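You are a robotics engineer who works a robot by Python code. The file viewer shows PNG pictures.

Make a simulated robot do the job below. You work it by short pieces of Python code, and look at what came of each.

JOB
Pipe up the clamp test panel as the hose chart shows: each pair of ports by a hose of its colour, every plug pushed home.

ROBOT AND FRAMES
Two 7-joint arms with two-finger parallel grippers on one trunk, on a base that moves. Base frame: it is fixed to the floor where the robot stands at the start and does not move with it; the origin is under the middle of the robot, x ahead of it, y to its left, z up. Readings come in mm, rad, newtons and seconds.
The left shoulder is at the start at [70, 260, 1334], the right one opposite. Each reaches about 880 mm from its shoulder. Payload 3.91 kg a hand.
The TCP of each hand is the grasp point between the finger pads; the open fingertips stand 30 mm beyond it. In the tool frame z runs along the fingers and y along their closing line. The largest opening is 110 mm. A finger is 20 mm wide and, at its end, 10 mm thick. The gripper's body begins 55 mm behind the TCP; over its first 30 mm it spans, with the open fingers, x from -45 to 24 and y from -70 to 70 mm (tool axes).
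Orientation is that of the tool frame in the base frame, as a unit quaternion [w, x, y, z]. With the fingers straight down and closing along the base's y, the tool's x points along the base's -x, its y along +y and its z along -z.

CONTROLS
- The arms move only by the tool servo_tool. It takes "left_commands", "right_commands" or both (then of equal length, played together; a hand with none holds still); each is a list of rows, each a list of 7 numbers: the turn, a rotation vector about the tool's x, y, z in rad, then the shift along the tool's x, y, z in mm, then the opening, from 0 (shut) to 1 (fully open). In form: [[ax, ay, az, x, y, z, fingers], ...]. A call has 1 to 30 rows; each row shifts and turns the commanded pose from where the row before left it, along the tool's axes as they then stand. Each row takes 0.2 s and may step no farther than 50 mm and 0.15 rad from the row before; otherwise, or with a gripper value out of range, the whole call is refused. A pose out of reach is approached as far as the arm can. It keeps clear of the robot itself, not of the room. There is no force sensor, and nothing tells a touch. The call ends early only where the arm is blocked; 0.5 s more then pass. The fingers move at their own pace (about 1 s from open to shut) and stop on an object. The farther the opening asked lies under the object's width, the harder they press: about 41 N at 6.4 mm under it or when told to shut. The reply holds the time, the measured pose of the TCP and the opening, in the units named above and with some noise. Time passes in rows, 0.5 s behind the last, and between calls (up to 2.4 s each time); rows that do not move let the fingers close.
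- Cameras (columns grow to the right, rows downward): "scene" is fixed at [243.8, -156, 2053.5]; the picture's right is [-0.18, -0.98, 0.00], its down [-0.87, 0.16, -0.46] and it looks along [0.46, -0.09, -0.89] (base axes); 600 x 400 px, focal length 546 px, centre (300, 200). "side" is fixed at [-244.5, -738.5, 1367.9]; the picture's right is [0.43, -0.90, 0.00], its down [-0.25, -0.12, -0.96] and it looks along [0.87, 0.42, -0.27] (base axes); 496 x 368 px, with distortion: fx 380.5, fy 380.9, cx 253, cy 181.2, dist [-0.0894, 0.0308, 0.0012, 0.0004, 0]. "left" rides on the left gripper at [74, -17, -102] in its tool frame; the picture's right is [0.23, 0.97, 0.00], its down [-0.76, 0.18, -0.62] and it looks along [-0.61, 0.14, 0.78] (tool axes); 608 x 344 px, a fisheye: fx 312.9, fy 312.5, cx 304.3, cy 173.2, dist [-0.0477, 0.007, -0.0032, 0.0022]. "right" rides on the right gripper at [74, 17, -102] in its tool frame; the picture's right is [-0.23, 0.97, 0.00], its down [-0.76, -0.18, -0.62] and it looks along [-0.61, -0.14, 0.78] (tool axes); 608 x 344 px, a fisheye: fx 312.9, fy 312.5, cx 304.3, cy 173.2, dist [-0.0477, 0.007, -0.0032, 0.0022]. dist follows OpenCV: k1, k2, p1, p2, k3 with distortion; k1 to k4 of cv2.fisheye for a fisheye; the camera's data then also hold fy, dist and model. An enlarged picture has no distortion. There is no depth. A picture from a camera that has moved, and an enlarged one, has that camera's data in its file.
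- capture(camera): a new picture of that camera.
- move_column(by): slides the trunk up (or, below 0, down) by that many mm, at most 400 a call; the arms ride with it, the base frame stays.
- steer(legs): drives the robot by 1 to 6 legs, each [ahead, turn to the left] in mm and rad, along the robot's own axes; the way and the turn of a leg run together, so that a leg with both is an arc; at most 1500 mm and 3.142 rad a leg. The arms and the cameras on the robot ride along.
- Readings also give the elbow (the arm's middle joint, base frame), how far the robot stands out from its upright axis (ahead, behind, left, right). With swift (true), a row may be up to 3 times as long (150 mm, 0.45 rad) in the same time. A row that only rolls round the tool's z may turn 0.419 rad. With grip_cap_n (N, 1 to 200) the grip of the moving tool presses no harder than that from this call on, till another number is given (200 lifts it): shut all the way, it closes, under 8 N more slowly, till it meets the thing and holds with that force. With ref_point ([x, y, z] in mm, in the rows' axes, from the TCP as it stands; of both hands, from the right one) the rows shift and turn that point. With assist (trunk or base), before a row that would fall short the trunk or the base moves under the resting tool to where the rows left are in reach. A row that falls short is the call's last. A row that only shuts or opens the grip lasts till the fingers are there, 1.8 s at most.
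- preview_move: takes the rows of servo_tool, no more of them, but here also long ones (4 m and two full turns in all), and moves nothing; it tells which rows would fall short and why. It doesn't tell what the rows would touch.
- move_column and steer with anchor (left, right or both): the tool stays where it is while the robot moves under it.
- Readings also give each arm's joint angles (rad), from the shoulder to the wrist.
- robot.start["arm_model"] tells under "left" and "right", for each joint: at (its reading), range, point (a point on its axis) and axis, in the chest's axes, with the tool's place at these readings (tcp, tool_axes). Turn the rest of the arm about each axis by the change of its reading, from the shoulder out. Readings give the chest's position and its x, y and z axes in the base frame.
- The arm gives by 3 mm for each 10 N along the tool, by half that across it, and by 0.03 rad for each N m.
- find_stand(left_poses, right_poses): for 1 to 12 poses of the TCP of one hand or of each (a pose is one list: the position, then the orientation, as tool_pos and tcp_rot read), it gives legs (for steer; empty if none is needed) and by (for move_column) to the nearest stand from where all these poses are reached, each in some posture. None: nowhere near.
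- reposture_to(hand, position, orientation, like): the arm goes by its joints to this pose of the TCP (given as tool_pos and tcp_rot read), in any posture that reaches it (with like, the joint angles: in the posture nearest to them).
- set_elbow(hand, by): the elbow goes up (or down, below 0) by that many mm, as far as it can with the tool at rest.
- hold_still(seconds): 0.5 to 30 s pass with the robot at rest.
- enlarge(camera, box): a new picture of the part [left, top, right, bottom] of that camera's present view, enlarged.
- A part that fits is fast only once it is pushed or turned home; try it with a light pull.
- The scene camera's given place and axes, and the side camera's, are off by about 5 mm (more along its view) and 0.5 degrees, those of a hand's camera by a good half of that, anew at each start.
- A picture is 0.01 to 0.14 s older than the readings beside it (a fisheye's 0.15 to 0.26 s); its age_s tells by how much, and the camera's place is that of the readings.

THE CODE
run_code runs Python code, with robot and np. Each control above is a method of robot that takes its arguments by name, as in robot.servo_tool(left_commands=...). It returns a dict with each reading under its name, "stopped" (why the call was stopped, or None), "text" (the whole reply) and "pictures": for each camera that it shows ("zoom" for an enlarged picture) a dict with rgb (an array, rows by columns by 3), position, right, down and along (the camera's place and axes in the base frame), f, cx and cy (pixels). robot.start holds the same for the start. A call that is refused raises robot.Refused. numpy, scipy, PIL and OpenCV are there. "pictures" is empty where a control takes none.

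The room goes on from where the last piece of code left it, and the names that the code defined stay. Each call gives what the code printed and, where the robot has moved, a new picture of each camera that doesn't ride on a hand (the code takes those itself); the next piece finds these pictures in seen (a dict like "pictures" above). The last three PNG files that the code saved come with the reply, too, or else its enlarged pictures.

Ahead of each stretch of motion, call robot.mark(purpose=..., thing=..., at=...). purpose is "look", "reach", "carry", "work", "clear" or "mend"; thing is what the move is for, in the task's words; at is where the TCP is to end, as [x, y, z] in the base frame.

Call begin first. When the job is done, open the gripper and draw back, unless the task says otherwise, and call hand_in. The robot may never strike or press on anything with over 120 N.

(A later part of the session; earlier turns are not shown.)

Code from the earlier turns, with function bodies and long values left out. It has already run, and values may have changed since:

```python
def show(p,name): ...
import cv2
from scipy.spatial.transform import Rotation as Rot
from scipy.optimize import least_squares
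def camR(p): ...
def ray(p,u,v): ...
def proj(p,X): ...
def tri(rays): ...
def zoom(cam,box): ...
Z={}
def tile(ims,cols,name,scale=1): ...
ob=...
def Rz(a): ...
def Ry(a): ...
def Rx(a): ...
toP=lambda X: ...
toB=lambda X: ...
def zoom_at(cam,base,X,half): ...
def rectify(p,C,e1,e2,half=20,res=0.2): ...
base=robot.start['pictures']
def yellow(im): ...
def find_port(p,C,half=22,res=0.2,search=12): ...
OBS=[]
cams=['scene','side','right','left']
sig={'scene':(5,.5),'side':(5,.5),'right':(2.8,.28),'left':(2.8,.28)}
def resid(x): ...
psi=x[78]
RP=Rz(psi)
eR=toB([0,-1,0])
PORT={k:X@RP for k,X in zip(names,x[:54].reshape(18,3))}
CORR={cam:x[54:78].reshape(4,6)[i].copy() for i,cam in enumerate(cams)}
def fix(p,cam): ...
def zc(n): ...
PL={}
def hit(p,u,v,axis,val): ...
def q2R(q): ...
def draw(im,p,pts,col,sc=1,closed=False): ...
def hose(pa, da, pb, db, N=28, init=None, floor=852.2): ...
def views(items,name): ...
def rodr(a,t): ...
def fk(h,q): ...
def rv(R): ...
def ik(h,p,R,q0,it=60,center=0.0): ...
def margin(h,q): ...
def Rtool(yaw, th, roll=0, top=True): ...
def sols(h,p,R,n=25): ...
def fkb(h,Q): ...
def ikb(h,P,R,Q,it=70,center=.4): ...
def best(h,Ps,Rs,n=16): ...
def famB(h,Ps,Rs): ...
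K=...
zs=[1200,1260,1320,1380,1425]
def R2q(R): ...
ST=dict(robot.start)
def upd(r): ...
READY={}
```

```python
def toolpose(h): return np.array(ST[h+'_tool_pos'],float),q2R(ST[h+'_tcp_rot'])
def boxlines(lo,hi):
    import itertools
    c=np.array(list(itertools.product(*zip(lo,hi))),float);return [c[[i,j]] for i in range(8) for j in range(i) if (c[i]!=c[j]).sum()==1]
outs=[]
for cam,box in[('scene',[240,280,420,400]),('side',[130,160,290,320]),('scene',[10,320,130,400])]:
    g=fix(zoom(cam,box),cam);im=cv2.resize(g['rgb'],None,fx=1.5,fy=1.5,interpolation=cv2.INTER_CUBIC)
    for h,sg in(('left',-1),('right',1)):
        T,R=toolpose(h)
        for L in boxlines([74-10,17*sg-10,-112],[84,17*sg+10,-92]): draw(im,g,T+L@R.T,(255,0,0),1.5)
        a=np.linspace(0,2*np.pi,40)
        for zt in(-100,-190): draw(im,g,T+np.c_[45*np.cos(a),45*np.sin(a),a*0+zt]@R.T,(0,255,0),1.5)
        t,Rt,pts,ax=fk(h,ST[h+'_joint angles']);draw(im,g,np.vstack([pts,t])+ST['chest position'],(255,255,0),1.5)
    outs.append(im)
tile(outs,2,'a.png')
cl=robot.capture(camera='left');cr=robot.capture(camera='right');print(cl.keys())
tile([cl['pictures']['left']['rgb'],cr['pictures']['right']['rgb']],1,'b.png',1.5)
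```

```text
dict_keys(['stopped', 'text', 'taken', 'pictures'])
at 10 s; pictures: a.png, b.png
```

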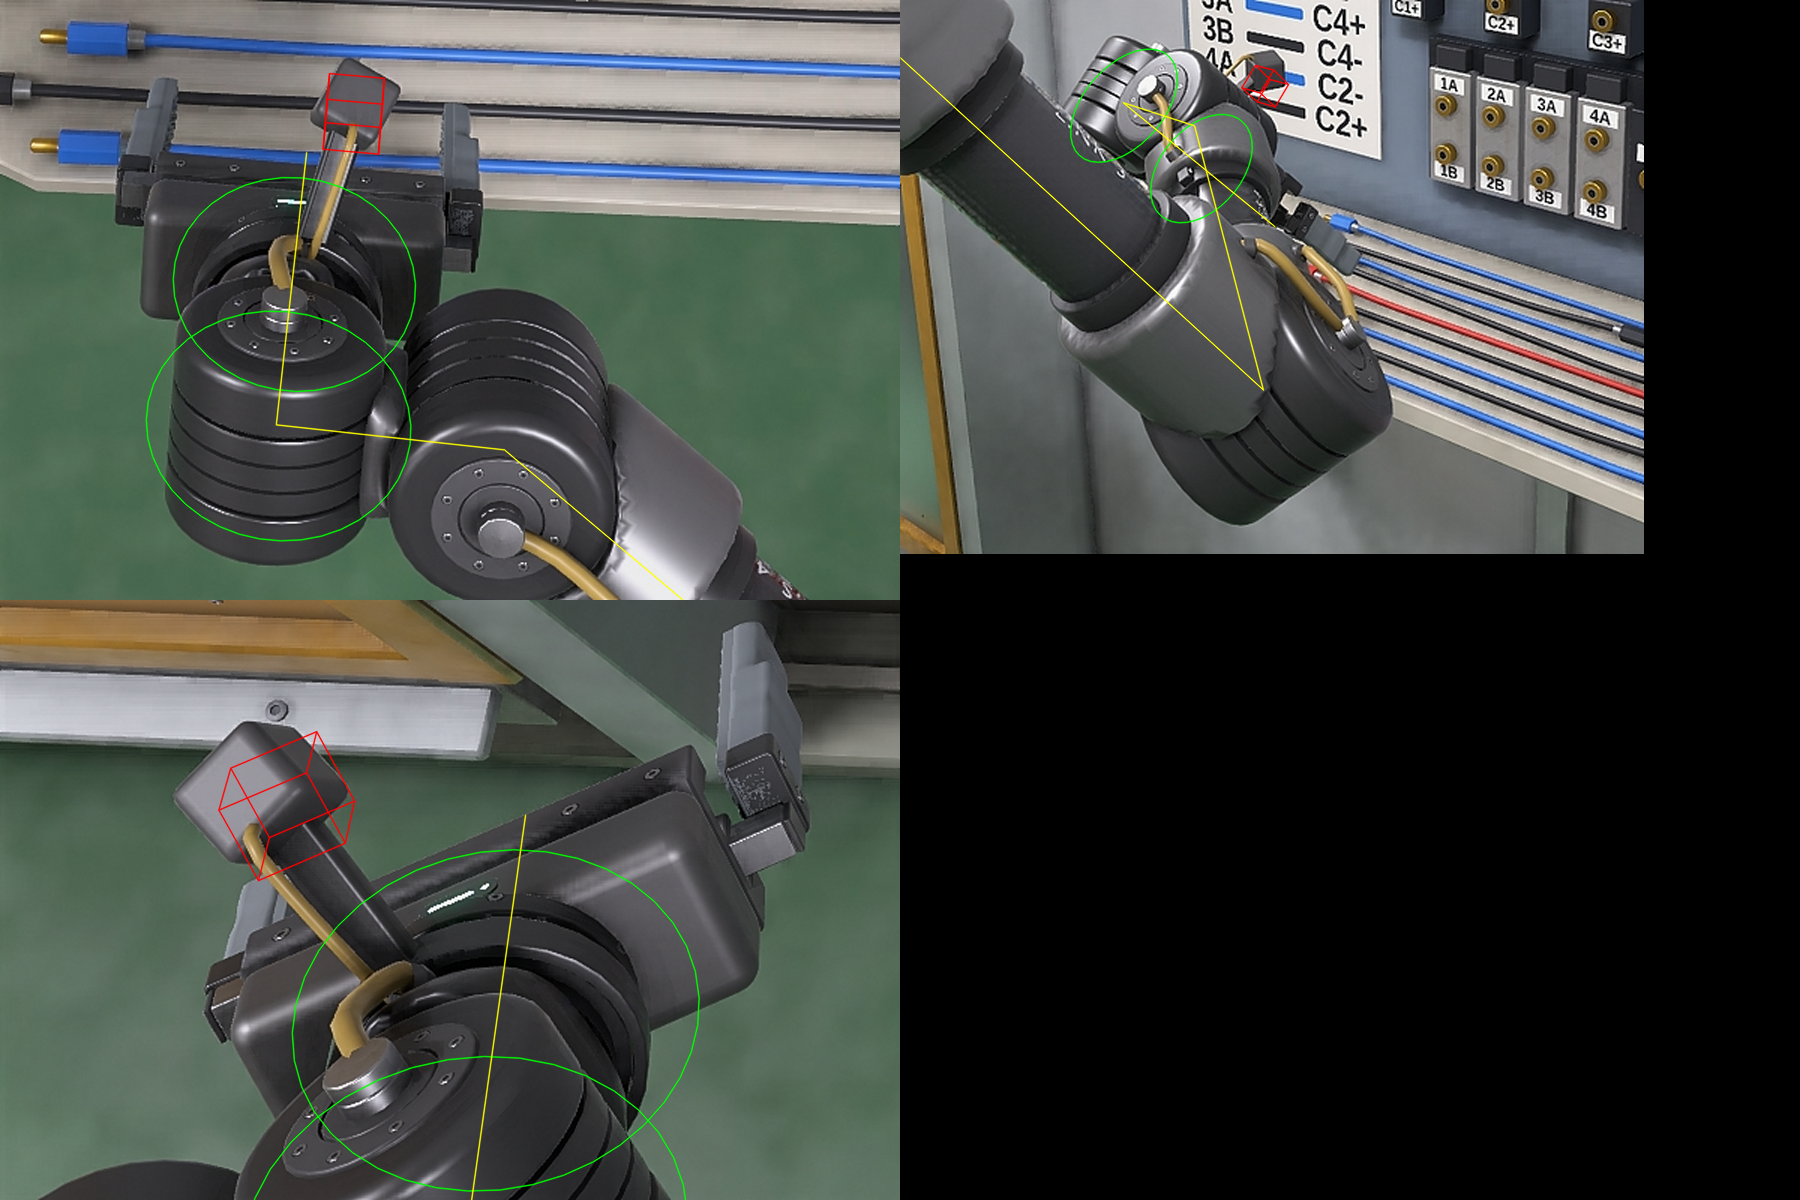

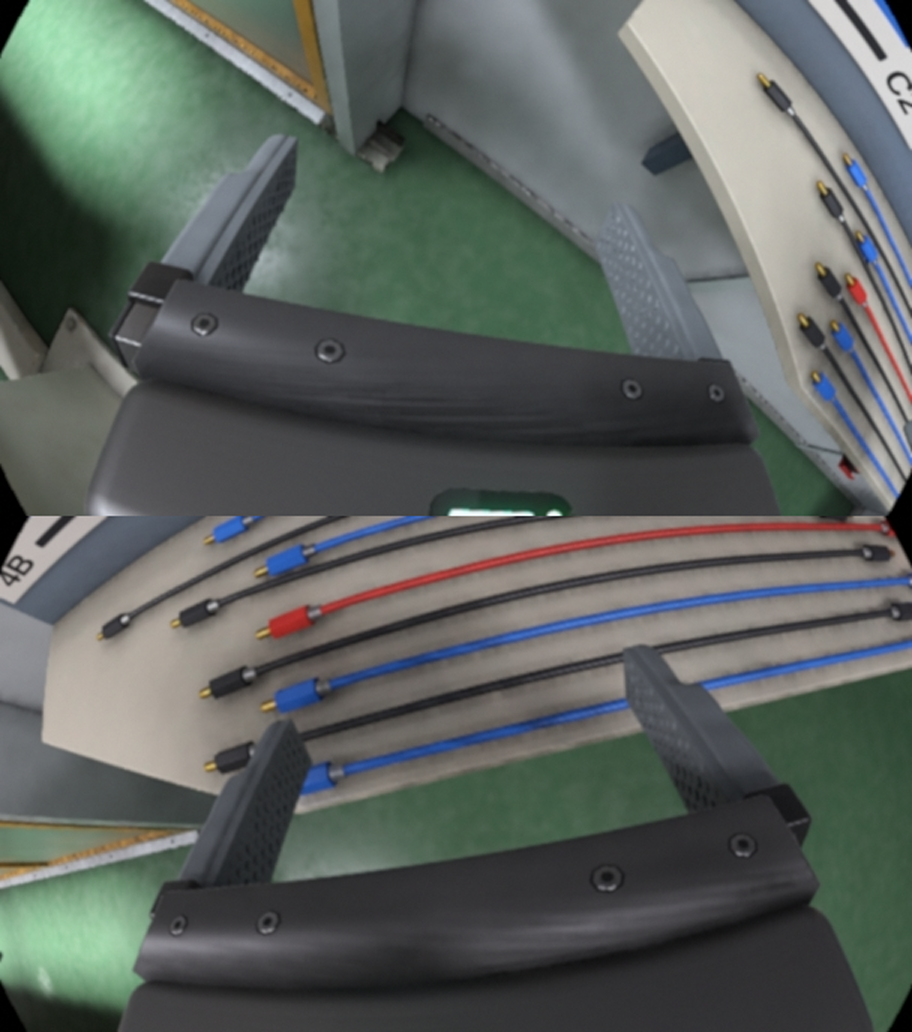

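```python
bx,by,bh=ST['robot x, y, heading'];tg=toB([96,-217,0]);d=tg[:2]-[bx,by];a=np.arctan2(d[1],d[0])
legs=[[0,float(a-bh)],[float(np.hypot(*d)),0],[0,float(psi-a)]];print(legs)
robot.mark(purpose='reach',thing='black hose',at=toB([660,3,970]).tolist())
r=upd(robot.steer(legs=legs));print(r['text']);print(toP(ST['chest position']),np.degrees(ST['robot x, y, heading'][2]))
```

```text
[[0, -1.3539844389740945], [237.4002146773058, 0], [0, 1.1397447439466528]]
time: 17.8
left_tool_pos: [642.6, -107.2, 970.1]
left_tcp_rot: [-0.017, 0.923, 0.04, 0.381]
left_gripper_width: 110.2
left_joint angles: [0.45, 0.468, -0.682, 1.967, -0.515, -1.552, -1.653]
left_elbow: [365.0, 137.2, 1032.7]
right_tool_pos: [568.7, -540.7, 969.8]
right_tcp_rot: [0.084, 0.901, -0.201, 0.375]
right_gripper_width: 110.2
right_joint angles: [0.456, 0.463, -0.67, 1.962, -0.595, -1.557, -1.585]
right_elbow: [225.8, -674.8, 1034.5]
trunk travel left (down, up): [-845.0, 95.0]
robot x, y, heading: [55.6, -227.9, -0.173]
stands out: [604.0, 284.0, 492.0, 490.0]
chest position: [54.7, -228.6, 1334.3]
chest axes: [[0.9852, -0.1713, -0.0002], [0.1713, 0.9852, 0.0003], [0.0002, -0.0003, 1.0]]
[ 102.474 -211.54  1334.3  ] -9.91216985576324
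at 18 s; pictures: scene, side
```

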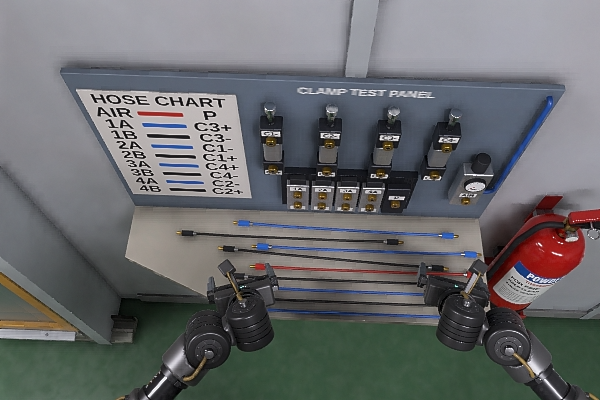

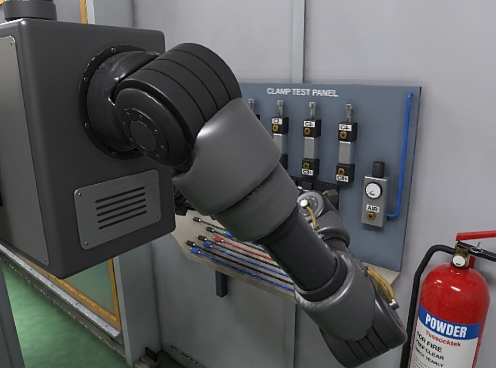

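```python
def cap(h): return robot.capture(camera=h)['pictures'][h]
def chestT(): return np.array(ST['chest position'],float),np.array(ST['chest axes'],float).T
def feas(h,Xp,Rp,cz):
    c,Rc=chestT();c=c.copy();c[2]=cz
    return (toB(Xp)-c)@Rc,Rc.T@RP@Rp
for h,nm,X,yaw,th,roll in K:
    R=Rtool(yaw,th,roll);L=[feas(h,np.array(X)-24*R[:,2],R,cz) for cz in [1260,1320,1360,1380,1400,1425]]
    sc,Q,pts=famB(h,[l[0] for l in L],[l[1] for l in L]);print(h[0],nm.ljust(4),np.round(sc,2))
V1={h:cap(h) for h in('left','right')}
tile([V1['left']['rgb'],V1['right']['rgb']],1,'a.png',1.5)
print([cap('left')['position'] for i in range(3)],zoom('left',[200,50,300,150])['position'])
```

```text
l H9   [-0.25 -0.1   0.    0.07  0.13  0.24]
r H9   [-0.25 -0.12 -0.01  0.04  0.1   0.18]
l H8   [-0.18 -0.03  0.08  0.14  0.22  0.35]
r H8   [-0.24 -0.09  0.01  0.07  0.14  0.24]
l H6   [-0.05  0.1   0.29  0.37  0.36 -0.01]
r H6   [-0.12  0.03  0.16  0.28  0.37  0.35]
l H1   [ 0.5   0.47  0.25 -0.03 -0.06 -0.11]
r H1   [ 0.51  0.42  0.15 -0.04 -0.07 -0.11]
l H2   [ 0.48  0.34 -0.04 -0.07 -0.1  -0.13]
r H2   [ 0.32  0.41  0.39  0.36  0.31 -0.02]
l H3   [ 0.35  0.43  0.4   0.33 -0.02 -0.06]
r H3   [0.17 0.47 0.57 0.52 0.47 0.37]
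r 2B   [0.27 0.28 0.27 0.26 0.23 0.2 ]
l 2B   [0.47 0.56 0.56 0.55 0.54 0.52]
l C1+  [0.21 0.3  0.38 0.44 0.49 0.49]
l C1-  [0.06 0.14 0.21 0.25 0.27 0.31]
r 4B   [0.45 0.55 0.55 0.55 0.54 0.52]
l C2-  [0.11 0.17 0.2  0.22 0.24 0.28]
l 1B   [0.52 0.64 0.68 0.67 0.66 0.64]
r C3-  [0.07 0.15 0.21 0.24 0.28 0.3 ]
r C3+  [0.79 0.86 0.89 0.89 0.89 0.89]
l 3B   [0.39 0.43 0.42 0.42 0.4  0.38]
r C4-  [0.   0.09 0.16 0.2  0.24 0.29]
r C4+  [0.75 0.83 0.93 0.98 1.02 1.06]
l P    [0.14 0.15 0.13 0.12 0.09 0.05]
r AIR  [0.38 0.45 0.55 0.64 0.72 0.83]
[array([ 621.7,  -92.6, 1095.9]), array([ 621.7,  -92.6, 1095.9]), array([ 621.7,  -92.6, 1095.9])] [ 621.7  -92.6 1095.9]
at 18 s; pictures: a.png
```

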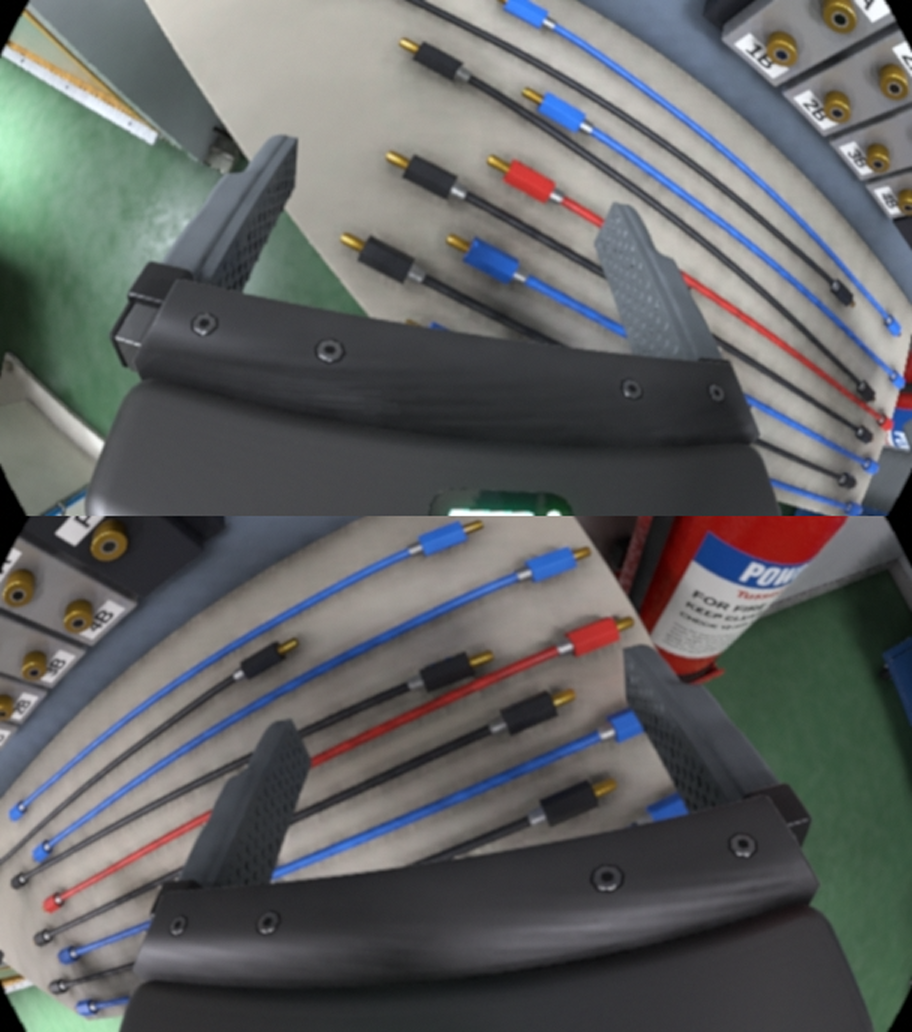

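```python
from scipy.ndimage import map_coordinates,gaussian_filter
DIM=dict(pin=13.2,rp=3.5,fil=2.0,hexl=27.,rh=7.5,fer=8.,rf=4.5)
PCOL=dict(zip('123456789','bkbkrkbkb'))
def inside_plug(P,D,eps=0.15):
    a=P[...,0];r=np.hypot(P[...,1],P[...,2])
    ap=D['rh']*np.cos(np.pi/6);ang=np.pi/6+np.arange(3)*np.pi/3
    hx=np.max(np.abs(P[...,1:2]*np.cos(ang)+P[...,2:3]*np.sin(ang)),-1)<ap-eps
    return ((a<-eps)&(a>-D['hexl']+eps)&hx)|((a>-1)&(a<D['pin']-D['fil'])&(r<D['rp']-eps))|((a<-1)&(a>-D['hexl']-D['fer']+eps)&(r<D['rf']-eps))|((a<-D['hexl'])&(a>-D['hexl']-30)&(r<3-eps))
def plug_edges(c,D):
    # c: camera in the plug's frame (x along the axis, 0 at the hexagon's front). -> points, outward hints, part
    P=[];N=[];Kd=[]
    V=np.array([[0,D['rh']*np.cos(k*np.pi/3),D['rh']*np.sin(k*np.pi/3)] for k in range(7)]);Fn=np.array([[0,np.cos((k+.5)*np.pi/3),np.sin((k+.5)*np.pi/3)] for k in range(6)])
    vis=[Fn[k]@(c-V[k])>0 for k in range(6)]
    for k in range(6):
        if vis[k]!=vis[k-1]:
            for t in np.linspace(.06,.94,16): P.append(V[k]+[-t*D['hexl'],0,0]);N.append((V[k]/D['rh'],[1,0,0]));Kd.append('hex')
        for a0,sg in((0,1),(-D['hexl'],-1)):
            if vis[k]!=(sg*(c[0]-a0)>0):
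                for t in np.linspace(.2,.8,4): P.append(V[k]*(1-t)+V[k+1]*t+[a0,0,0]);N.append((Fn[k]+[sg,0,0],V[k+1]-V[k]));Kd.append('hex')
    rc=np.hypot(c[1],c[2]);ph=np.arctan2(c[2],c[1])
    def ring(a,r,al,kind):
        na,nr=np.sin(al),np.cos(al);cs=(nr*r-na*(c[0]-a))/(nr*rc+1e-9)
        if abs(cs)<1:
            for sg in(1,-1):
                t=ph+sg*np.arccos(cs);p=np.array([a,r*np.cos(t),r*np.sin(t)]);n=np.array([na,nr*np.cos(t),nr*np.sin(t)]);P.append(p);N.append((n,np.cross(n,c-p)));Kd.append(kind)
    for a in np.linspace(1.5,D['pin']-D['fil'],9): ring(a,D['rp'],0,'pin')
    # rounded tip: silhouette of a torus
    for t in np.linspace(0,2*np.pi,25)[:-1]:
        e=np.array([0,np.cos(t),np.sin(t)]);m=e*(D['rp']-D['fil'])+[D['pin']-D['fil'],0,0];v=c-m
        al=np.arctan2(-(v@e),v[0])%np.pi
        if 0.05<al<np.pi/2:
            n=np.cos(al)*e+[np.sin(al),0,0];p=m+D['fil']*n;P.append(p);N.append((n,np.cross(n,c-p)));Kd.append('pin')
    P=np.array(P);Tn=np.array([n[1] for n in N],float);N=np.array([n[0] for n in N],float);Kd=np.array(Kd)
    v=c-P;v/=np.linalg.norm(v,axis=1)[:,None];ts=np.arange(-30,30,.5);ts=ts[np.abs(ts)>.7]
    S=P[:,None]+ts[None,:,None]*v[:,None];ins=inside_plug(S,D)
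    ok=~ins[:,ts>0].any(1)
    return P[ok],N[ok],Tn[ok],Kd[ok]
def chan(im,kind):
    f=im.astype(np.float32)+10;r,g,b=f[...,0],f[...,1],f[...,2];s=(r+g+b)/3
    if kind=='pin': return np.clip((np.minimum(r,g*1.15)-b)/s,0.15,.75)/.6
    if kind=='b': return np.clip((b-r)/s,0.1,.9)/.8
    if kind=='r': return np.clip((r-g)/s,0.2,1.2)
    return -np.clip(f.mean(-1),55,150)/95
def hand_occl(h,P,c,T,R,w):
    # is the base-frame point hidden from c by the fingers or the rail of hand h?
    p=(P-T)@R;cc=(c-T)@R;S=p[:,None]+np.linspace(0,1,160)[None,:,None]*(cc-p)[:,None];ay=np.abs(S[...,1])
    f=(np.abs(S[...,0])<12)&(S[...,2]<32.5)&(S[...,2]>-55)&(ay>w/2-1.2)&(ay<w/2+np.where(S[...,2]>0,12,17))
    b=(np.abs(S[...,0])<24)&(S[...,2]<-52)&(ay<60)
    return (f|b).any(1)
def fit_plug(p,O,Rp,col,sig,occ=None,rng_mm=(3,1.5,.8,.6),D=None,freeD=(),parts=('pin','hex'),debug=False):
    # O,Rp: start pose (base frame); sig: 6 prior sigmas (plug axes: mm, rad) or 6x6 sqrt information
    D=dict(D or DIM);O0=np.array(O,float);R0=Rp.copy();cam=np.array(p['position'],float);ppm=p['f']/np.linalg.norm(O0-cam)
    ch={k:gaussian_filter(chan(p['rgb'],k2),max(.8,.12*ppm)) for k,k2 in(('pin','pin'),('hex',col))}
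    W=np.diag(1/np.array(sig,float)) if np.ndim(sig)==1 else sig
    xv=np.zeros(6);H,Wd=p['rgb'].shape[:2]
    for rg in rng_mm:
      for rep in range(2):
        O=O0+R0@xv[:3];Rp=R0@Rot.from_rotvec(xv[3:]).as_matrix()
        P,N,Tn,Kd=plug_edges((cam-O)@Rp,D);X=O+P@Rp.T;uv=proj(p,X)
        tt=proj(p,X+0.1*(Tn/np.linalg.norm(Tn,axis=1)[:,None])@Rp.T)-uv;n2=np.c_[tt[:,1],-tt[:,0]];n2/=np.linalg.norm(n2,axis=1)[:,None]+1e-12
        n2*=np.sign(((proj(p,X+0.1*N@Rp.T)-uv)*n2).sum(1))[:,None]
        ok=(uv[:,0]>5)&(uv[:,0]<Wd-5)&(uv[:,1]>5)&(uv[:,1]<H-5)&np.isin(Kd,parts)
        if occ: ok&=~occ(X,cam)
        s=np.linspace(-rg,rg,41)*ppm;G=np.zeros((len(P),41));dl=max(1,.25*ppm)
        for k in ch:
            m=Kd==k
            if m.any():
                f=lambda o:map_coordinates(ch[k],[(uv[m,1:2]+(s+o)*n2[m,1:2]-.5),(uv[m,0:1]+(s+o)*n2[m,0:1]-.5)],order=1,mode='nearest')
                G[m]=f(-dl)-f(dl)
        i=(G*np.exp(-.25*(s/(rg*ppm))**2)).argmax(1);g=G[np.arange(len(P)),i];ok&=(g>.12)&(i>0)&(i<40)
        w=np.clip(G-0.7*g[:,None],0,None)*(np.abs(s[None]-s[i][:,None])<2.5*dl);off=(w*s).sum(1)/(w.sum(1)+1e-9)
        tg=uv+off[:,None]*n2
        if ok.sum()<8: return None
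        def f(v):
            Rr=R0@Rot.from_rotvec(v[3:]).as_matrix();return ((proj(p,O0+R0@v[:3]+P[ok]@Rr.T)-tg[ok])*n2[ok]).sum(1)/ppm
        for it in range(4):
            r0=f(xv);J=np.array([(f(xv+np.eye(6)[j]*1e-3)-r0)/1e-3 for j in range(6)]).T
            wt=1/(1+(r0/max(.15,rg*.3))**2)/.25**2;A=(J.T*wt)@J+W.T@W;xv=xv-np.linalg.solve(A,(J.T*wt)@r0+W.T@W@xv)
    O=O0+R0@xv[:3];Rp=R0@Rot.from_rotvec(xv[3:]).as_matrix();r0=f(xv)
    out=dict(O=O,R=Rp,x=xv,n=int(ok.sum()),rms=float(np.sqrt(np.median(r0**2))),sd=np.sqrt(np.diag(np.linalg.inv(A))),P=P[ok],res=r0,K=Kd[ok],tg=tg[ok],n2=n2[ok],ppm=ppm)
    im=p['rgb'].copy()
    for u in proj(p,O+P[ok]@Rp.T): cv2.circle(im,tuple(np.round((u-.5)*16).astype(int)),18,(0,255,0),-1,cv2.LINE_AA,4)
    c0=proj(p,O-7*Rp[:,0])[0];M=cv2.getRotationMatrix2D((0,0),0,5/ppm*1.);M[:,2]=150-c0*5/ppm
    out['im']=cv2.warpAffine(im,M,(300,300),flags=cv2.INTER_AREA if ppm>5 else cv2.INTER_LINEAR);out['big']=im
    return out
PL['2R']=(np.array([803.46,-331.9,856]),np.array([803.55,-283.75,856]))
PLUG={}
for k,(T,F) in PL.items():
    yaw=np.arctan2(T[1]-F[1],T[0]-F[0]);a=np.array([np.cos(yaw),np.sin(yaw),0]);O=(T+F)/2+a*11;O[2]=856.1;PLUG[k]=[O,yaw]
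SV=[]  # stored views: camera, picture, target, tool pose, opening
def grab(h,targets,half=45):
    b=cap(h);T,R=toolpose(h);w=ST[h+'_gripper_width'];out=[]
    for k in targets:
        X=toB(PORT[k]) if k in PORT else toB(PLUG[k][0])-7*RP@Rz(PLUG[k][1])[:,0]
        c=(X-b['position'])@camR(b).T
        if c[2]<20 or np.linalg.norm(c)>420: continue
        u,v=proj(b,X)[0]
        if not(12<u<596 and 10<v<334) or hand_occl(h,X[None],b['position'],T,R,w)[0]: continue
        hf=max(half,(34 if k in PLUG else 20)*313/np.linalg.norm(c))
        out.append(dict(cam=h,p=zoom_at(h,b,X,hf),k=k,T=T,R=R,w=w,t=ST['time']))
    return out
new=grab('left',list(PORT)+[k for k in PLUG if k[1]=='L'])+grab('right',list(PORT)+[k for k in PLUG if k[1]=='R'])
ims=[]
for v in new:
    if v['k'] in PLUG:
        O,yaw=PLUG[v['k']];o=fit_plug(v['p'],toB(O),RP@Rz(yaw),PCOL[v['k'][0]],[5,5,2,.03,.02,.05],occ=lambda X,c:hand_occl(v['cam'],X,c,v['T'],v['R'],v['w']),rng_mm=(6,3,1.5,.8,.6))
        if o: ims.append(o['im']);print(v['cam'],v['k'],toP(o['O'])-O,np.degrees(o['x'][3:]),o['n'],round(o['rms'],2))
    else:
        X,s,im=find_port(v['p'],toB(PORT[v['k']]));print(v['cam'],v['k'],toP(X)-PORT[v['k']],round(s,2))
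tile(ims,5,'a.png')
```

```text
left 1B [-0.    -2.301 -6.665] 0.93
left 2B [-0.    -2.286 -6.627] 0.79
left 3B [-0.    -2.273 -6.843] 0.88
left 3L [-1.597 -1.475 -4.384] [4.606 0.516 0.079] 81 0.13
left 4L [-5.88  -3.584  2.411] [-3.412  1.216 -3.698] 63 0.12
left 5L [-1.426 -2.202 -6.218] [ 1.812 -0.024  0.186] 81 0.06
left 6L [-2.901 -2.395 -2.269] [-2.063  1.417 -0.177] 80 0.08
left 7L [-1.796 -1.917 -3.911] [-2.228 -0.226  0.611] 82 0.15
left 8L [-1.827 -2.427 -3.833] [-0.098  1.141  0.091] 80 0.08
right P [-0.     1.126  0.137] 0.88
right 4A [-0.     2.015  0.589] 0.85
right 3B [-0.     3.434 -0.178] 0.88
right 4B [-0.     2.241 -0.184] 0.9
right 1R [-0.034 -0.213 -0.031] [-0.544  1.091  0.518] 78 0.05
right 3R [-0.795 -0.206  0.916] [4.397 1.795 0.835] 78 0.11
right 4R [-1.953 -0.33   0.499] [-2.287 -0.413  0.181] 71 0.05
right 5R [ 0.183 -1.943 -3.374] [-3.68   0.266  0.731] 78 0.11
right 6R [-1.309 -0.874 -0.436] [2.499 0.737 0.245] 79 0.09
right 8R [-1.745 -1.163 -1.12 ] [-0.018  0.397 -0.787] 58 0.07
right 2R [-1.929  0.119  0.936] [-1.325  0.16   0.038] 59 0.04
at 18 s; pictures: a.png
```

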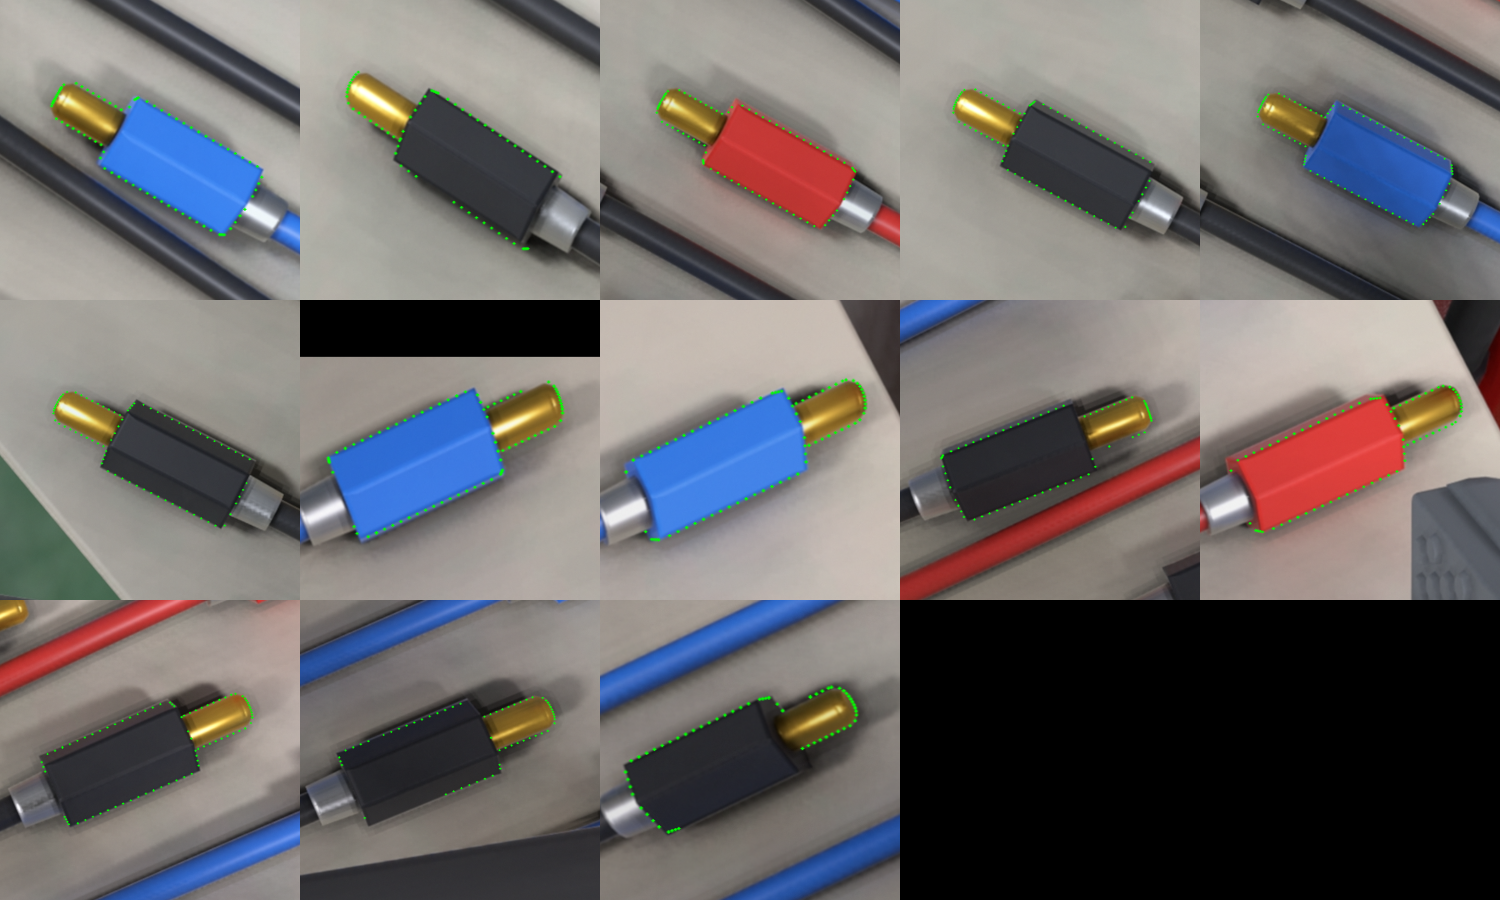

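```python
PORT0={k:v.copy() for k,v in PORT.items()};psi0=psi;RP0=RP.copy();PC=np.array([833.76,-200,1050.])
OB=[]  # dict(cam,k,o,d,view,T,R)
def addob(cam,k,p,X,view,T=None,R=None,sig=.12):
    o=np.array(p['position'],float);d=X-o;OB.append(dict(cam=cam,k=k,o=o,d=d/np.linalg.norm(d),view=view,T=T,R=R,sig=sig))
for cam,k,X in OBS:
    if cam in('left','right'): addob(cam,k,base[cam],X,cam+'0',np.array(robot.start[cam+'_tool_pos']),q2R(robot.start[cam+'_tcp_rot']),.2)
    else: addob(cam,k,base[cam],X,None,sig=.15)
PINC=7.
def pin_obs(p,O,Rp,col,occ=None,rng=(6,3,1.5)):
    o=fit_plug(p,O,Rp,col,[5,5,5,.001,.003,.02],occ=occ,rng_mm=rng)
    if o is None: return None
    vdir=(o['O']-p['position']);vdir/=np.linalg.norm(vdir);vl=o['R'].T@vdir
    W=np.zeros((6,6));W[:3,:3]=np.eye(3)/3+np.outer(vl,vl)*20;W[3:,3:]=np.eye(3)*1000
    O2=o['O']+vdir*((O-o['O'])@vdir)
    o2=fit_plug(p,O2,o['R'],col,W,occ=occ,rng_mm=(.9,.6),parts=('pin',))
    if o2 is None or o2['n']<16: return None
    o2['X']=o2['O']+PINC*o2['R'][:,0];return o2
ims=[]
for k in PLUG:
    for n in ([o[0] for o in ob[k]] if k in ob else ['sc7']):
        cam='scene' if n.startswith('sc') else 'side';pf=fix(Z[n],cam)
        o=pin_obs(pf,toB(PLUG[k][0]),RP@Rz(PLUG[k][1]),PCOL[k[0]],rng=(2,1.2))
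        if o:
            u,v=proj(pf,o['X'])[0];oo,d=ray(Z[n],u,v);addob(cam,k,Z[n],oo+d*1000,None,sig=.2);ims.append(o['im'][50:250,50:250])
def fixh(p,h,T,R):
    c=MOUNT[h];q=dict(p);Rr=R@Rot.from_rotvec(c[3:]).as_matrix()@R.T;q['position']=np.array(p['position'])+R@c[:3]
    for k in('right','down','along'): q[k]=Rr@p[k]
    return q
MOUNT={'left':np.zeros(6),'right':np.zeros(6)}
def digest(vs,name=None,rng=(6,3,1.5)):
    ims=[]
    for v in vs:
        h=v['cam'];k=v['k'];pf=fixh(v['p'],h,v['T'],v['R'])
        if k in PORT:
            X,s,im=find_port(pf,toB(PORT[k]),search=9 if rng[0]>3 else 4);ims.append(cv2.resize(im,(200,200)))
            if s<.7: continue
        else:
            o=pin_obs(pf,toB(PLUG[k][0]),RP@Rz(PLUG[k][1]),PCOL[k[0]],occ=lambda X,c:hand_occl(h,X,c,v['T'],v['R'],v['w']),rng=rng)
            if not o: continue
            X=o['X'];ims.append(o['im'][50:250,50:250])
        u,w=proj(pf,X)[0];oo,d=ray(v['p'],u,w);addob(h,k,v['p'],oo+d*200,h+str(v['t']),v['T'],v['R'])
    if name and ims: tile(ims,8,name)
digest(new,'b.png');tile(ims,9,'a.png')
EXTRA=[]
def bundle(verbose=True):
    global RP,psi,eR
    pk=list(PLUG);vw=sorted({o['view'] for o in OB if o['view']});n0=29+2*len(pk)
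    def unpack(x):
        Rp=Rz(psi0+x[0]);pts={k:RP0@PC+x[1:4]+Rp@(PORT0[k]-PC) for k in PORT0}
        for i,k in enumerate(pk): pts[k]=np.r_[x[29+2*i:31+2*i],x[4]]
        return pts
    def res(x):
        pts=unpack(x);c=x[5:29].reshape(4,6);vv=x[n0:].reshape(-1,6);r=[]
        ci=np.array([cams.index(o['cam']) for o in OB]);Rt=np.array([o['R'] if o['R'] is not None else np.eye(3) for o in OB])
        dv=np.array([vv[vw.index(o['view'])] if o['view'] else np.zeros(6) for o in OB]);dt=np.einsum('nij,nj->ni',Rt,c[ci,:3])+dv[:,:3];dr=np.einsum('nij,nj->ni',Rt,c[ci,3:])+dv[:,3:]
        o_=np.array([o['o'] for o in OB])+dt;d=Rot.from_rotvec(dr).apply(np.array([o['d'] for o in OB]))
        e=np.cross(np.array([pts[o['k']] for o in OB])-o_,d)/np.array([o['sig'] for o in OB])[:,None]
        e=e/np.sqrt(np.sqrt(1+(e**2).sum(1)/6))[:,None]
        r=[e.ravel()]
        for i,cam in enumerate(cams): r+=[c[i,:3]/(sig[cam][0]/1.4),c[i,3:]/np.radians(sig[cam][1]/1.4)]
        r+=[(vv/[.25,.25,.25,.001,.001,.001]).ravel()]
        for f in EXTRA: r.append(f(x))
        return np.concatenate(r)
    x0=np.zeros(n0+6*len(vw));x0[4]=856
    for i,k in enumerate(pk): x0[29+2*i:31+2*i]=toB(PLUG[k][0]+PINC*Rz(PLUG[k][1])[:,0])[:2]
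    S=least_squares(res,x0,x_scale='jac');x=S.x;sd=np.sqrt(np.diag(np.linalg.inv(S.jac.T@S.jac)));pts=unpack(x)
    psi=psi0+x[0];RP=Rz(psi);eR=toB([0,-1,0])
    for k in PORT: PORT[k]=toP(pts[k])
    for k in pk: PLUG[k][0]=toP(pts[k])-PINC*Rz(PLUG[k][1])[:,0]
    c=x[5:29].reshape(4,6)
    for i,cam in enumerate(cams): (MOUNT if i>1 else CORR)[cam]=c[i].copy()
    e=np.linalg.norm(S.fun[:3*len(OB)].reshape(-1,3),axis=1)
    if verbose:
        print('n',len(OB),'rms',np.sqrt((e**2).mean()).round(2),'yaw',np.degrees(psi).round(3),'2B',PORT['2B'],'sd',sd[1:4],'plug z',x[4].round(2),sd[4].round(2))
        print(c*[1,1,1,57.3,57.3,57.3]);print(sd[17:29].reshape(2,6)*[1,1,1,57.3,57.3,57.3]);print([(o['cam'],o['k'],o['view'],round(a,1)) for o,a in zip(OB,e) if a>2.5]);print(np.abs(x[n0:].reshape(-1,6)).max(0)*[1,1,1,1e3,1e3,1e3])
bundle()
for k in PLUG: print(k,PLUG[k][0],round(np.degrees(PLUG[k][1]),1))
```

```text
n 107 rms 0.64 yaw -12.249 2B [ 832.461 -133.799  958.278] sd [0.552 0.369 1.126] plug z 855.28 1.13
[[ 1.187  1.405 -1.436 -0.424 -0.171  0.547]
 [ 2.228 -1.566 -2.95   0.212  0.129  0.198]
 [-0.53  -1.575  2.18  -0.286  0.02   0.046]
 [ 4.069 -1.998 -2.044 -0.318 -0.112 -0.046]]
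[[0.709 0.42  1.132 0.058 0.073 0.072]
 [0.693 0.464 1.156 0.053 0.069 0.062]]
[]
[0.06  0.062 0.065 0.507 0.425 0.344]
1L [836.731  63.228 855.281] 87.5
2L [804.749 196.18  855.281] 90.9
3L [777.702  13.838 855.281] 89.3
4L [769.238  93.475 855.281] 87.9
5L [726.456  13.811 855.281] 89.7
6L [701.437  63.938 855.281] 90.0
7L [675.89   13.799 855.281] 89.8
8L [650.555  63.954 855.281] 90.2
9L [625.016  13.949 855.281] 89.6
1R [ 823.519 -453.663  855.281] -91.2
3R [ 777.421 -503.227  855.281] -89.4
4R [ 739.03  -422.92   855.281] -93.1
5R [ 726.231 -503.216  855.281] -89.7
6R [ 700.892 -453.348  855.281] -89.9
7R [ 675.451 -503.284  855.281] -90.1
8R [ 649.977 -453.341  855.281] -89.4
9R [ 624.542 -503.315  855.281] -90.3
2R [ 802.081 -320.992  855.281] -90.1
at 18 s; pictures: b.png, a.png
```

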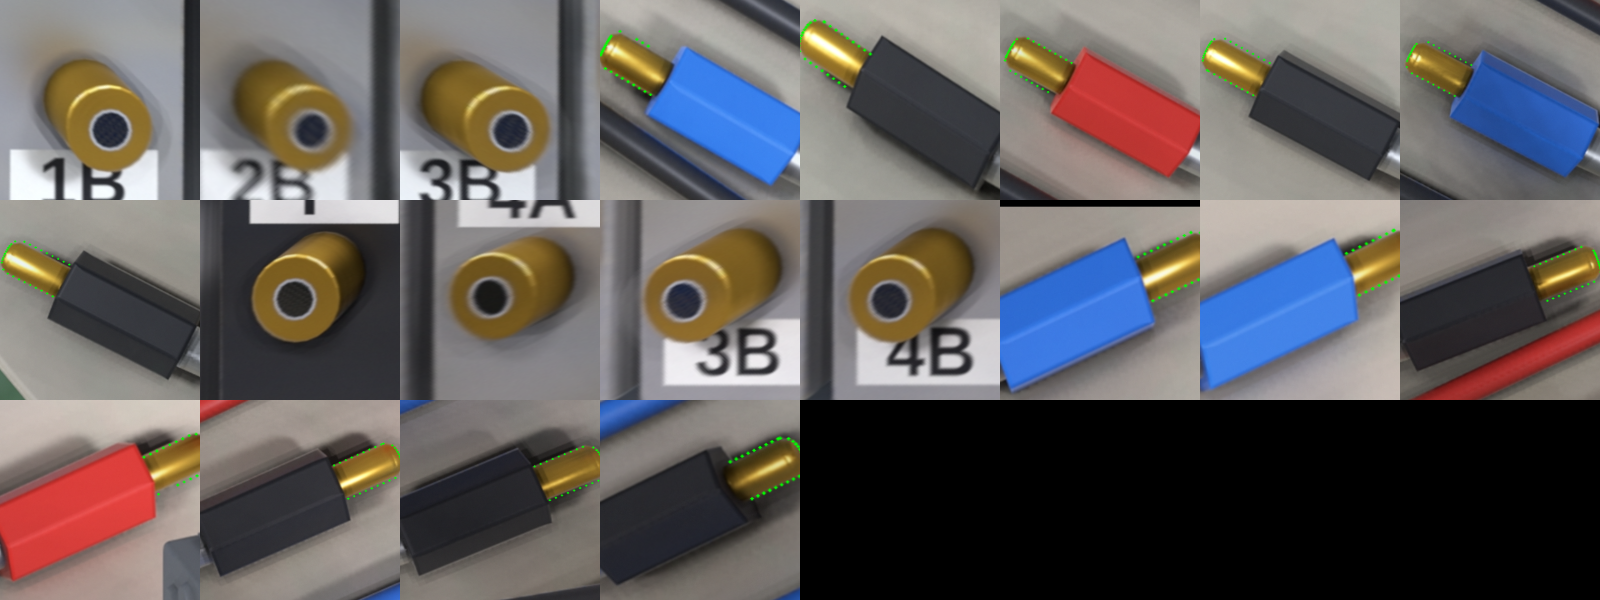

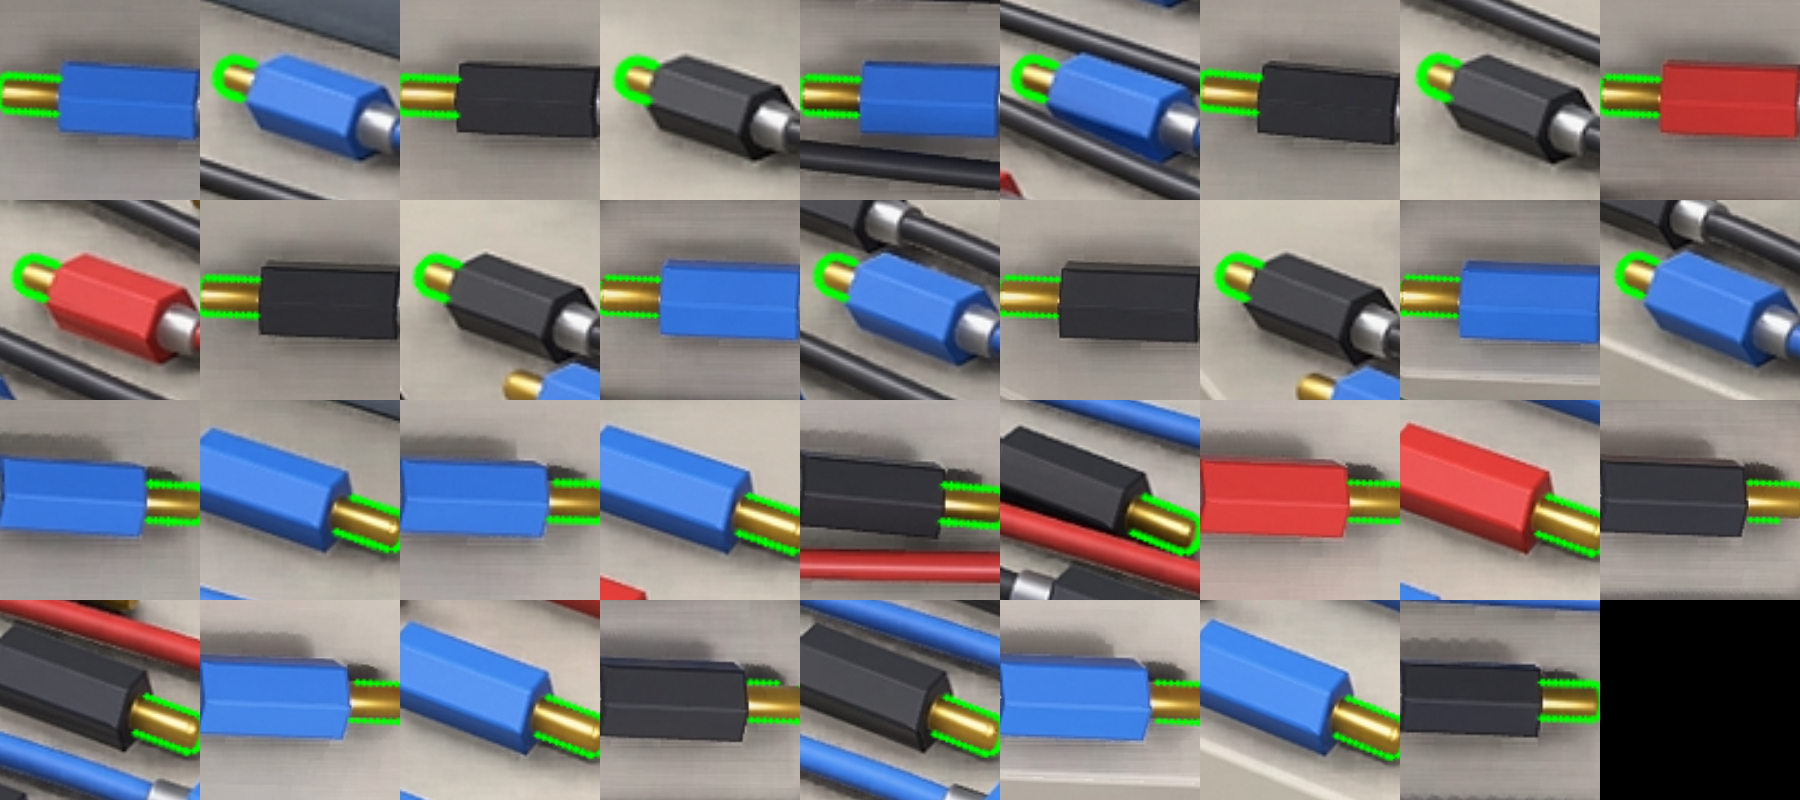

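```python
def finger_view(h,half=30,sc=1):
    T,R=toolpose(h);w=ST[h+'_gripper_width'];b=cap(h);out=[]
    for sg in(-1,1):
        p=fixh(zoom_at(h,b,T+R@[4,sg*(w/2+2),22],half),h,T,R);im=p['rgb'].copy()
        for L in boxlines([-10,sg*w/2,2],[10,sg*(w/2+10),30]): draw(im,p,T+L@R.T,(0,255,0))
        out.append(im)
    return out
tile(finger_view('left',45)+finger_view('right',45),2,'a.png')
```

```text
at 18 s; pictures: a.png
```

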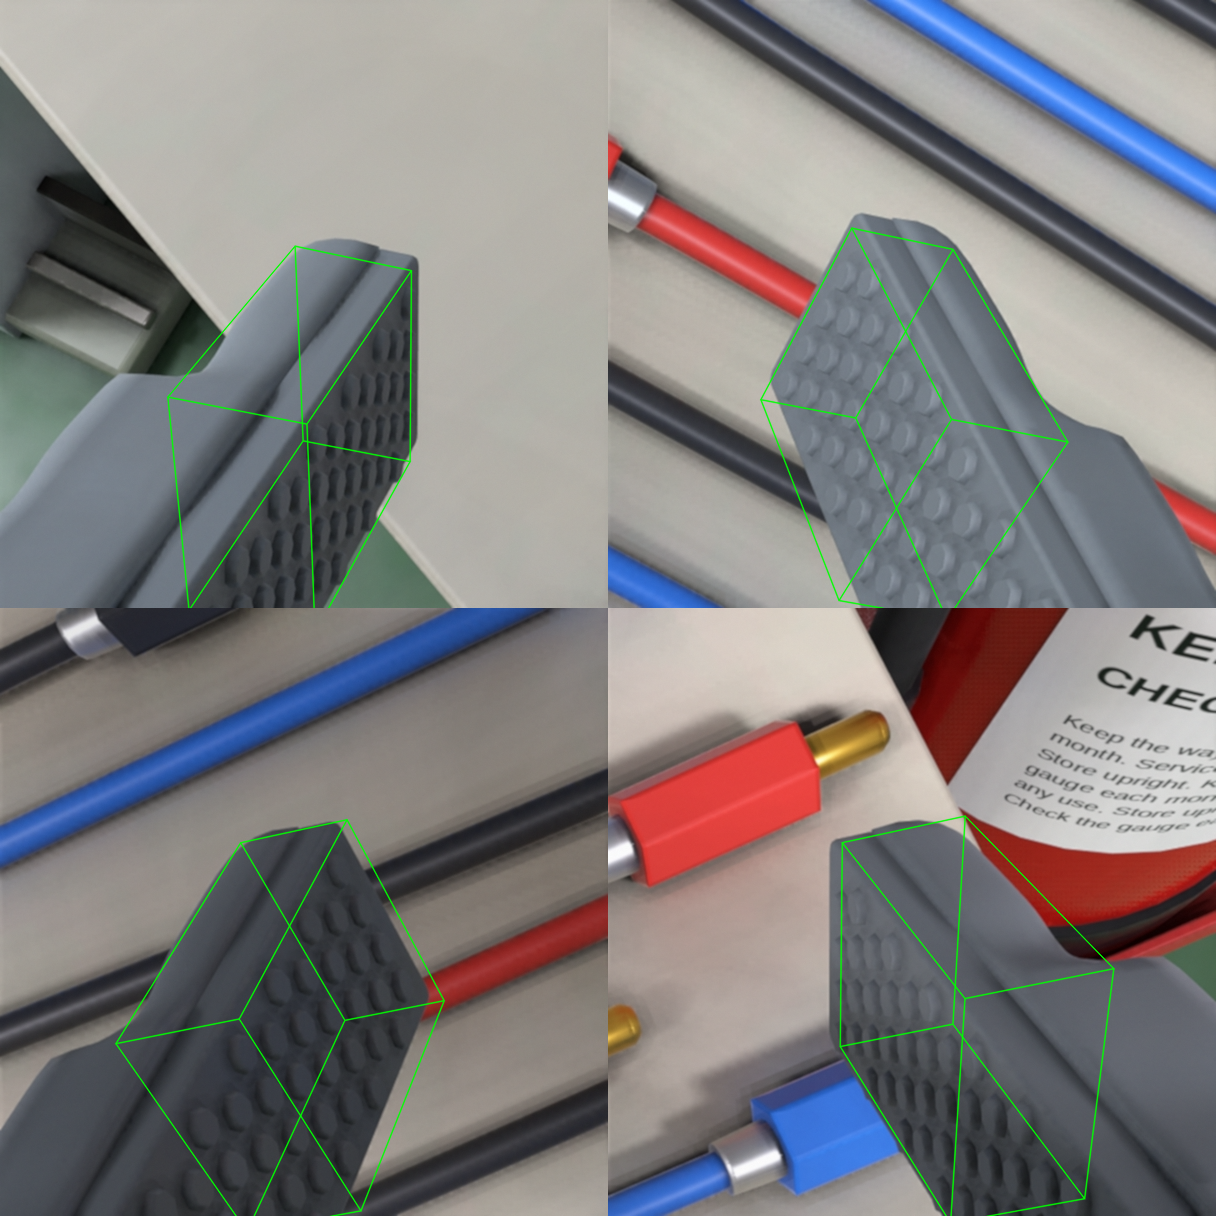

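```python
FO=[]
for h,pts in[('left',{-1:[(419,258),(417,443)],1:[(249,213),(160,383)]}),('right',{-1:[(343,212),(433,390)],1:[(222,232),(222,432)]})]:
    T,R=toolpose(h);w=ST[h+'_gripper_width'];b=cap(h)
    for sg in(-1,1):
        p=zoom_at(h,b,T+R@[4,sg*(w/2+2),22],45)
        for xx,(u,v) in zip((10,-10),pts[sg]):
            o,d=ray(p,u,v);FO.append((cams.index(h),(o-T)@R,d@R,np.array([xx,sg*55.1,30])))
def fres(x):
    c=x[5:29].reshape(4,6);return np.concatenate([np.cross(X-o-c[i,:3],Rot.from_rotvec(c[i,3:]).apply(d))/.5 for i,o,d,X in FO])
EXTRA.append(fres);bundle()
HS=('left','right');SG={'left':1,'right':-1}
CMD={h:toolpose(h) for h in HS};OPEN={h:1.0 for h in HS}   # commanded pose, base frame
def cmdP(h): return toP(CMD[h][0]),RP.T@CMD[h][1]
def actP(h): T,R=toolpose(h);return toP(T),RP.T@R
from scipy.interpolate import PchipInterpolator
def curve(h,wps,ts=None,ref=np.array([0,0,24.])):
    # wps: list of (TCP, R, opening mm or None), panel frame; smooth curve of the point between the fingertips
    p0,R0=cmdP(h);Ps=[p0+R0@ref];Rs=[R0];Os=[OPEN[h]*110]
    for p,R,o in wps: Ps.append(np.array(p,float)+R@ref);Rs.append(R);Os.append(Os[-1] if o is None else o)
    if ts is None:
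        L=[max(np.linalg.norm(Ps[i+1]-Ps[i]),250*np.linalg.norm(rv(Rs[i+1]@Rs[i].T)),1e-3) for i in range(len(wps))];ts=np.cumsum(L)/np.sum(L)
    ts=np.r_[0,ts];ts=ts/ts[-1];Rm=Rot.from_matrix(Rs).mean().as_matrix()
    f=PchipInterpolator(ts,np.c_[Ps,[rv(R@Rm.T) for R in Rs],Os])
    def g(t):
        v=f(t);R=Rot.from_rotvec(v[3:6]).as_matrix()@Rm;return v[:3]-R@ref,R,float(v[6])
    return g
def plan(paths,ts=None,v=38,w=.125,n=None,ease=.5,nmin=2):
    gs={h:curve(h,wp,(ts.get(h) if isinstance(ts,dict) else ts)) for h,wp in paths.items()}
    for N in ([n] if n else range(nmin,90)):
        u=np.arange(N+1)/N;u=u-ease*np.sin(2*np.pi*u)/(2*np.pi);out={h:[g(t) for t in u] for h,g in gs.items()}
        if all(np.linalg.norm(b[0]-a[0])<=v and np.linalg.norm(rv(a[1].T@b[1]))<=w for s in out.values() for a,b in zip(s,s[1:])): break
    return {h:s[1:] for h,s in out.items()}
def rows_of(h,seq):
    p,R=cmdP(h);rows=[]
    for p2,R2,o in seq:
        rows.append([*map(float,rv(R.T@R2)),*map(float,R.T@(p2-p)),float(np.clip(o/110,0,1))]);p,R=p2,R2
    return rows
def preview(pl):
    r=robot.preview_move(**{h+'_commands':rows_of(h,s)[:30] for h,s in pl.items()});return r['text']
def err(h):
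    (p,R),(a,Ra)=cmdP(h),actP(h);return np.r_[a+Ra@[0,0,24]-p-R@[0,0,24],np.degrees(rv(Ra@R.T))]
def run(pl,quiet=False,**kw):
    N=len(next(iter(pl.values())))
    for i in range(0,N,30):
        r=upd(robot.servo_tool(**{h+'_commands':rows_of(h,s[i:i+30]) for h,s in pl.items()},**kw))
        for h,s in pl.items():
            p,R,o=s[i:i+30][-1];CMD[h]=(toB(p),RP@R);OPEN[h]=float(np.clip(o/110,0,1))
        if r.get('stopped') or any(np.linalg.norm(err(h)[:3])>15 for h in pl):
            print(r['text'])
            for h in pl: CMD[h]=toolpose(h)
            raise RuntimeError('stopped')
    if not quiet:
        for h in pl: print(h,'rows',N,'t',ST['time'],'err',np.round(err(h),2),'w',ST[h+'_gripper_width'],'q',np.round(ST[h+'_joint angles'],2),'chest z',ST['chest position'][2])
    return r
def column(to):
    by=to-ST['chest position'][2];z0=ST['chest position'][2];r=upd(robot.move_column(by=float(by)))
    for h in HS: CMD[h]=(CMD[h][0]+[0,0,by],CMD[h][1])
    print('column',by,[np.round(err(h),1) for h in HS])
def mark(purpose,thing,Xp): robot.mark(purpose=purpose,thing=thing,at=[round(float(a),1) for a in toB(Xp)])
SHELF=lambda:PLUG['6L'][0][2]-6.5
TH=42
def grip_pose(k,th=TH,roll=0,clear=1.0,back=14.,up=0,side=0,w=22,O=None,yaw=None):
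    # lowest finger corner 'clear' above the shelf, 'back' behind the hexagon's front
    if O is None: O,yaw=PLUG[k]
    R=Rtool(np.degrees(yaw),th,roll);a=Rz(yaw)[:,0]
    cs=np.array([[sx*10,sy*(w/2+9),30] for sx in(1,-1) for sy in(1,-1)])@R.T
    ref=np.array([-10*np.clip(th/25,-1,1),0,30.]);c=R@ref
    dz=SHELF()+clear-(cs[:,2].min()-c[2])-O[2]      # height of the ref point over the plug's axis
    zc_=R[:,2]-a*(R[:,2]@a);zc_/=np.linalg.norm(zc_)
    return O-back*a+zc_*dz/zc_[2]-c+[side,0,up],R
for h,k in(('left','6L'),('right','6R')): print(grip_pose(k))
```

```text
n 107 rms 0.67 yaw -12.221 2B [ 831.59  -134.256  958.675] sd [0.294 0.291 0.482] plug z 855.66 0.5
[[ 0.266  1.268 -1.002 -0.423 -0.172  0.574]
 [ 1.587 -1.958 -2.548  0.212  0.129  0.225]
 [-0.779 -1.004  1.475 -0.276  0.073  0.046]
 [ 3.036 -2.35  -3.118 -0.33  -0.039 -0.047]]
[[0.375 0.281 0.459 0.056 0.065 0.061]
 [0.368 0.284 0.467 0.052 0.065 0.056]]
[]
[0.269 0.152 0.117 0.565 0.833 0.639]
(array([700.559,  36.863, 879.143]), array([[-0.   ,  1.   , -0.   ],
       [ 0.743,  0.   ,  0.669],
       [ 0.669,  0.   , -0.743]]))
(array([ 699.971, -427.18 ,  879.143]), array([[ 0.001, -1.   ,  0.001],
       [-0.743, -0.002, -0.669],
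       [ 0.669,  0.   , -0.743]]))
at 18 s; pictures: 154_zoom.png, 156_zoom.png, 157_zoom.png
```

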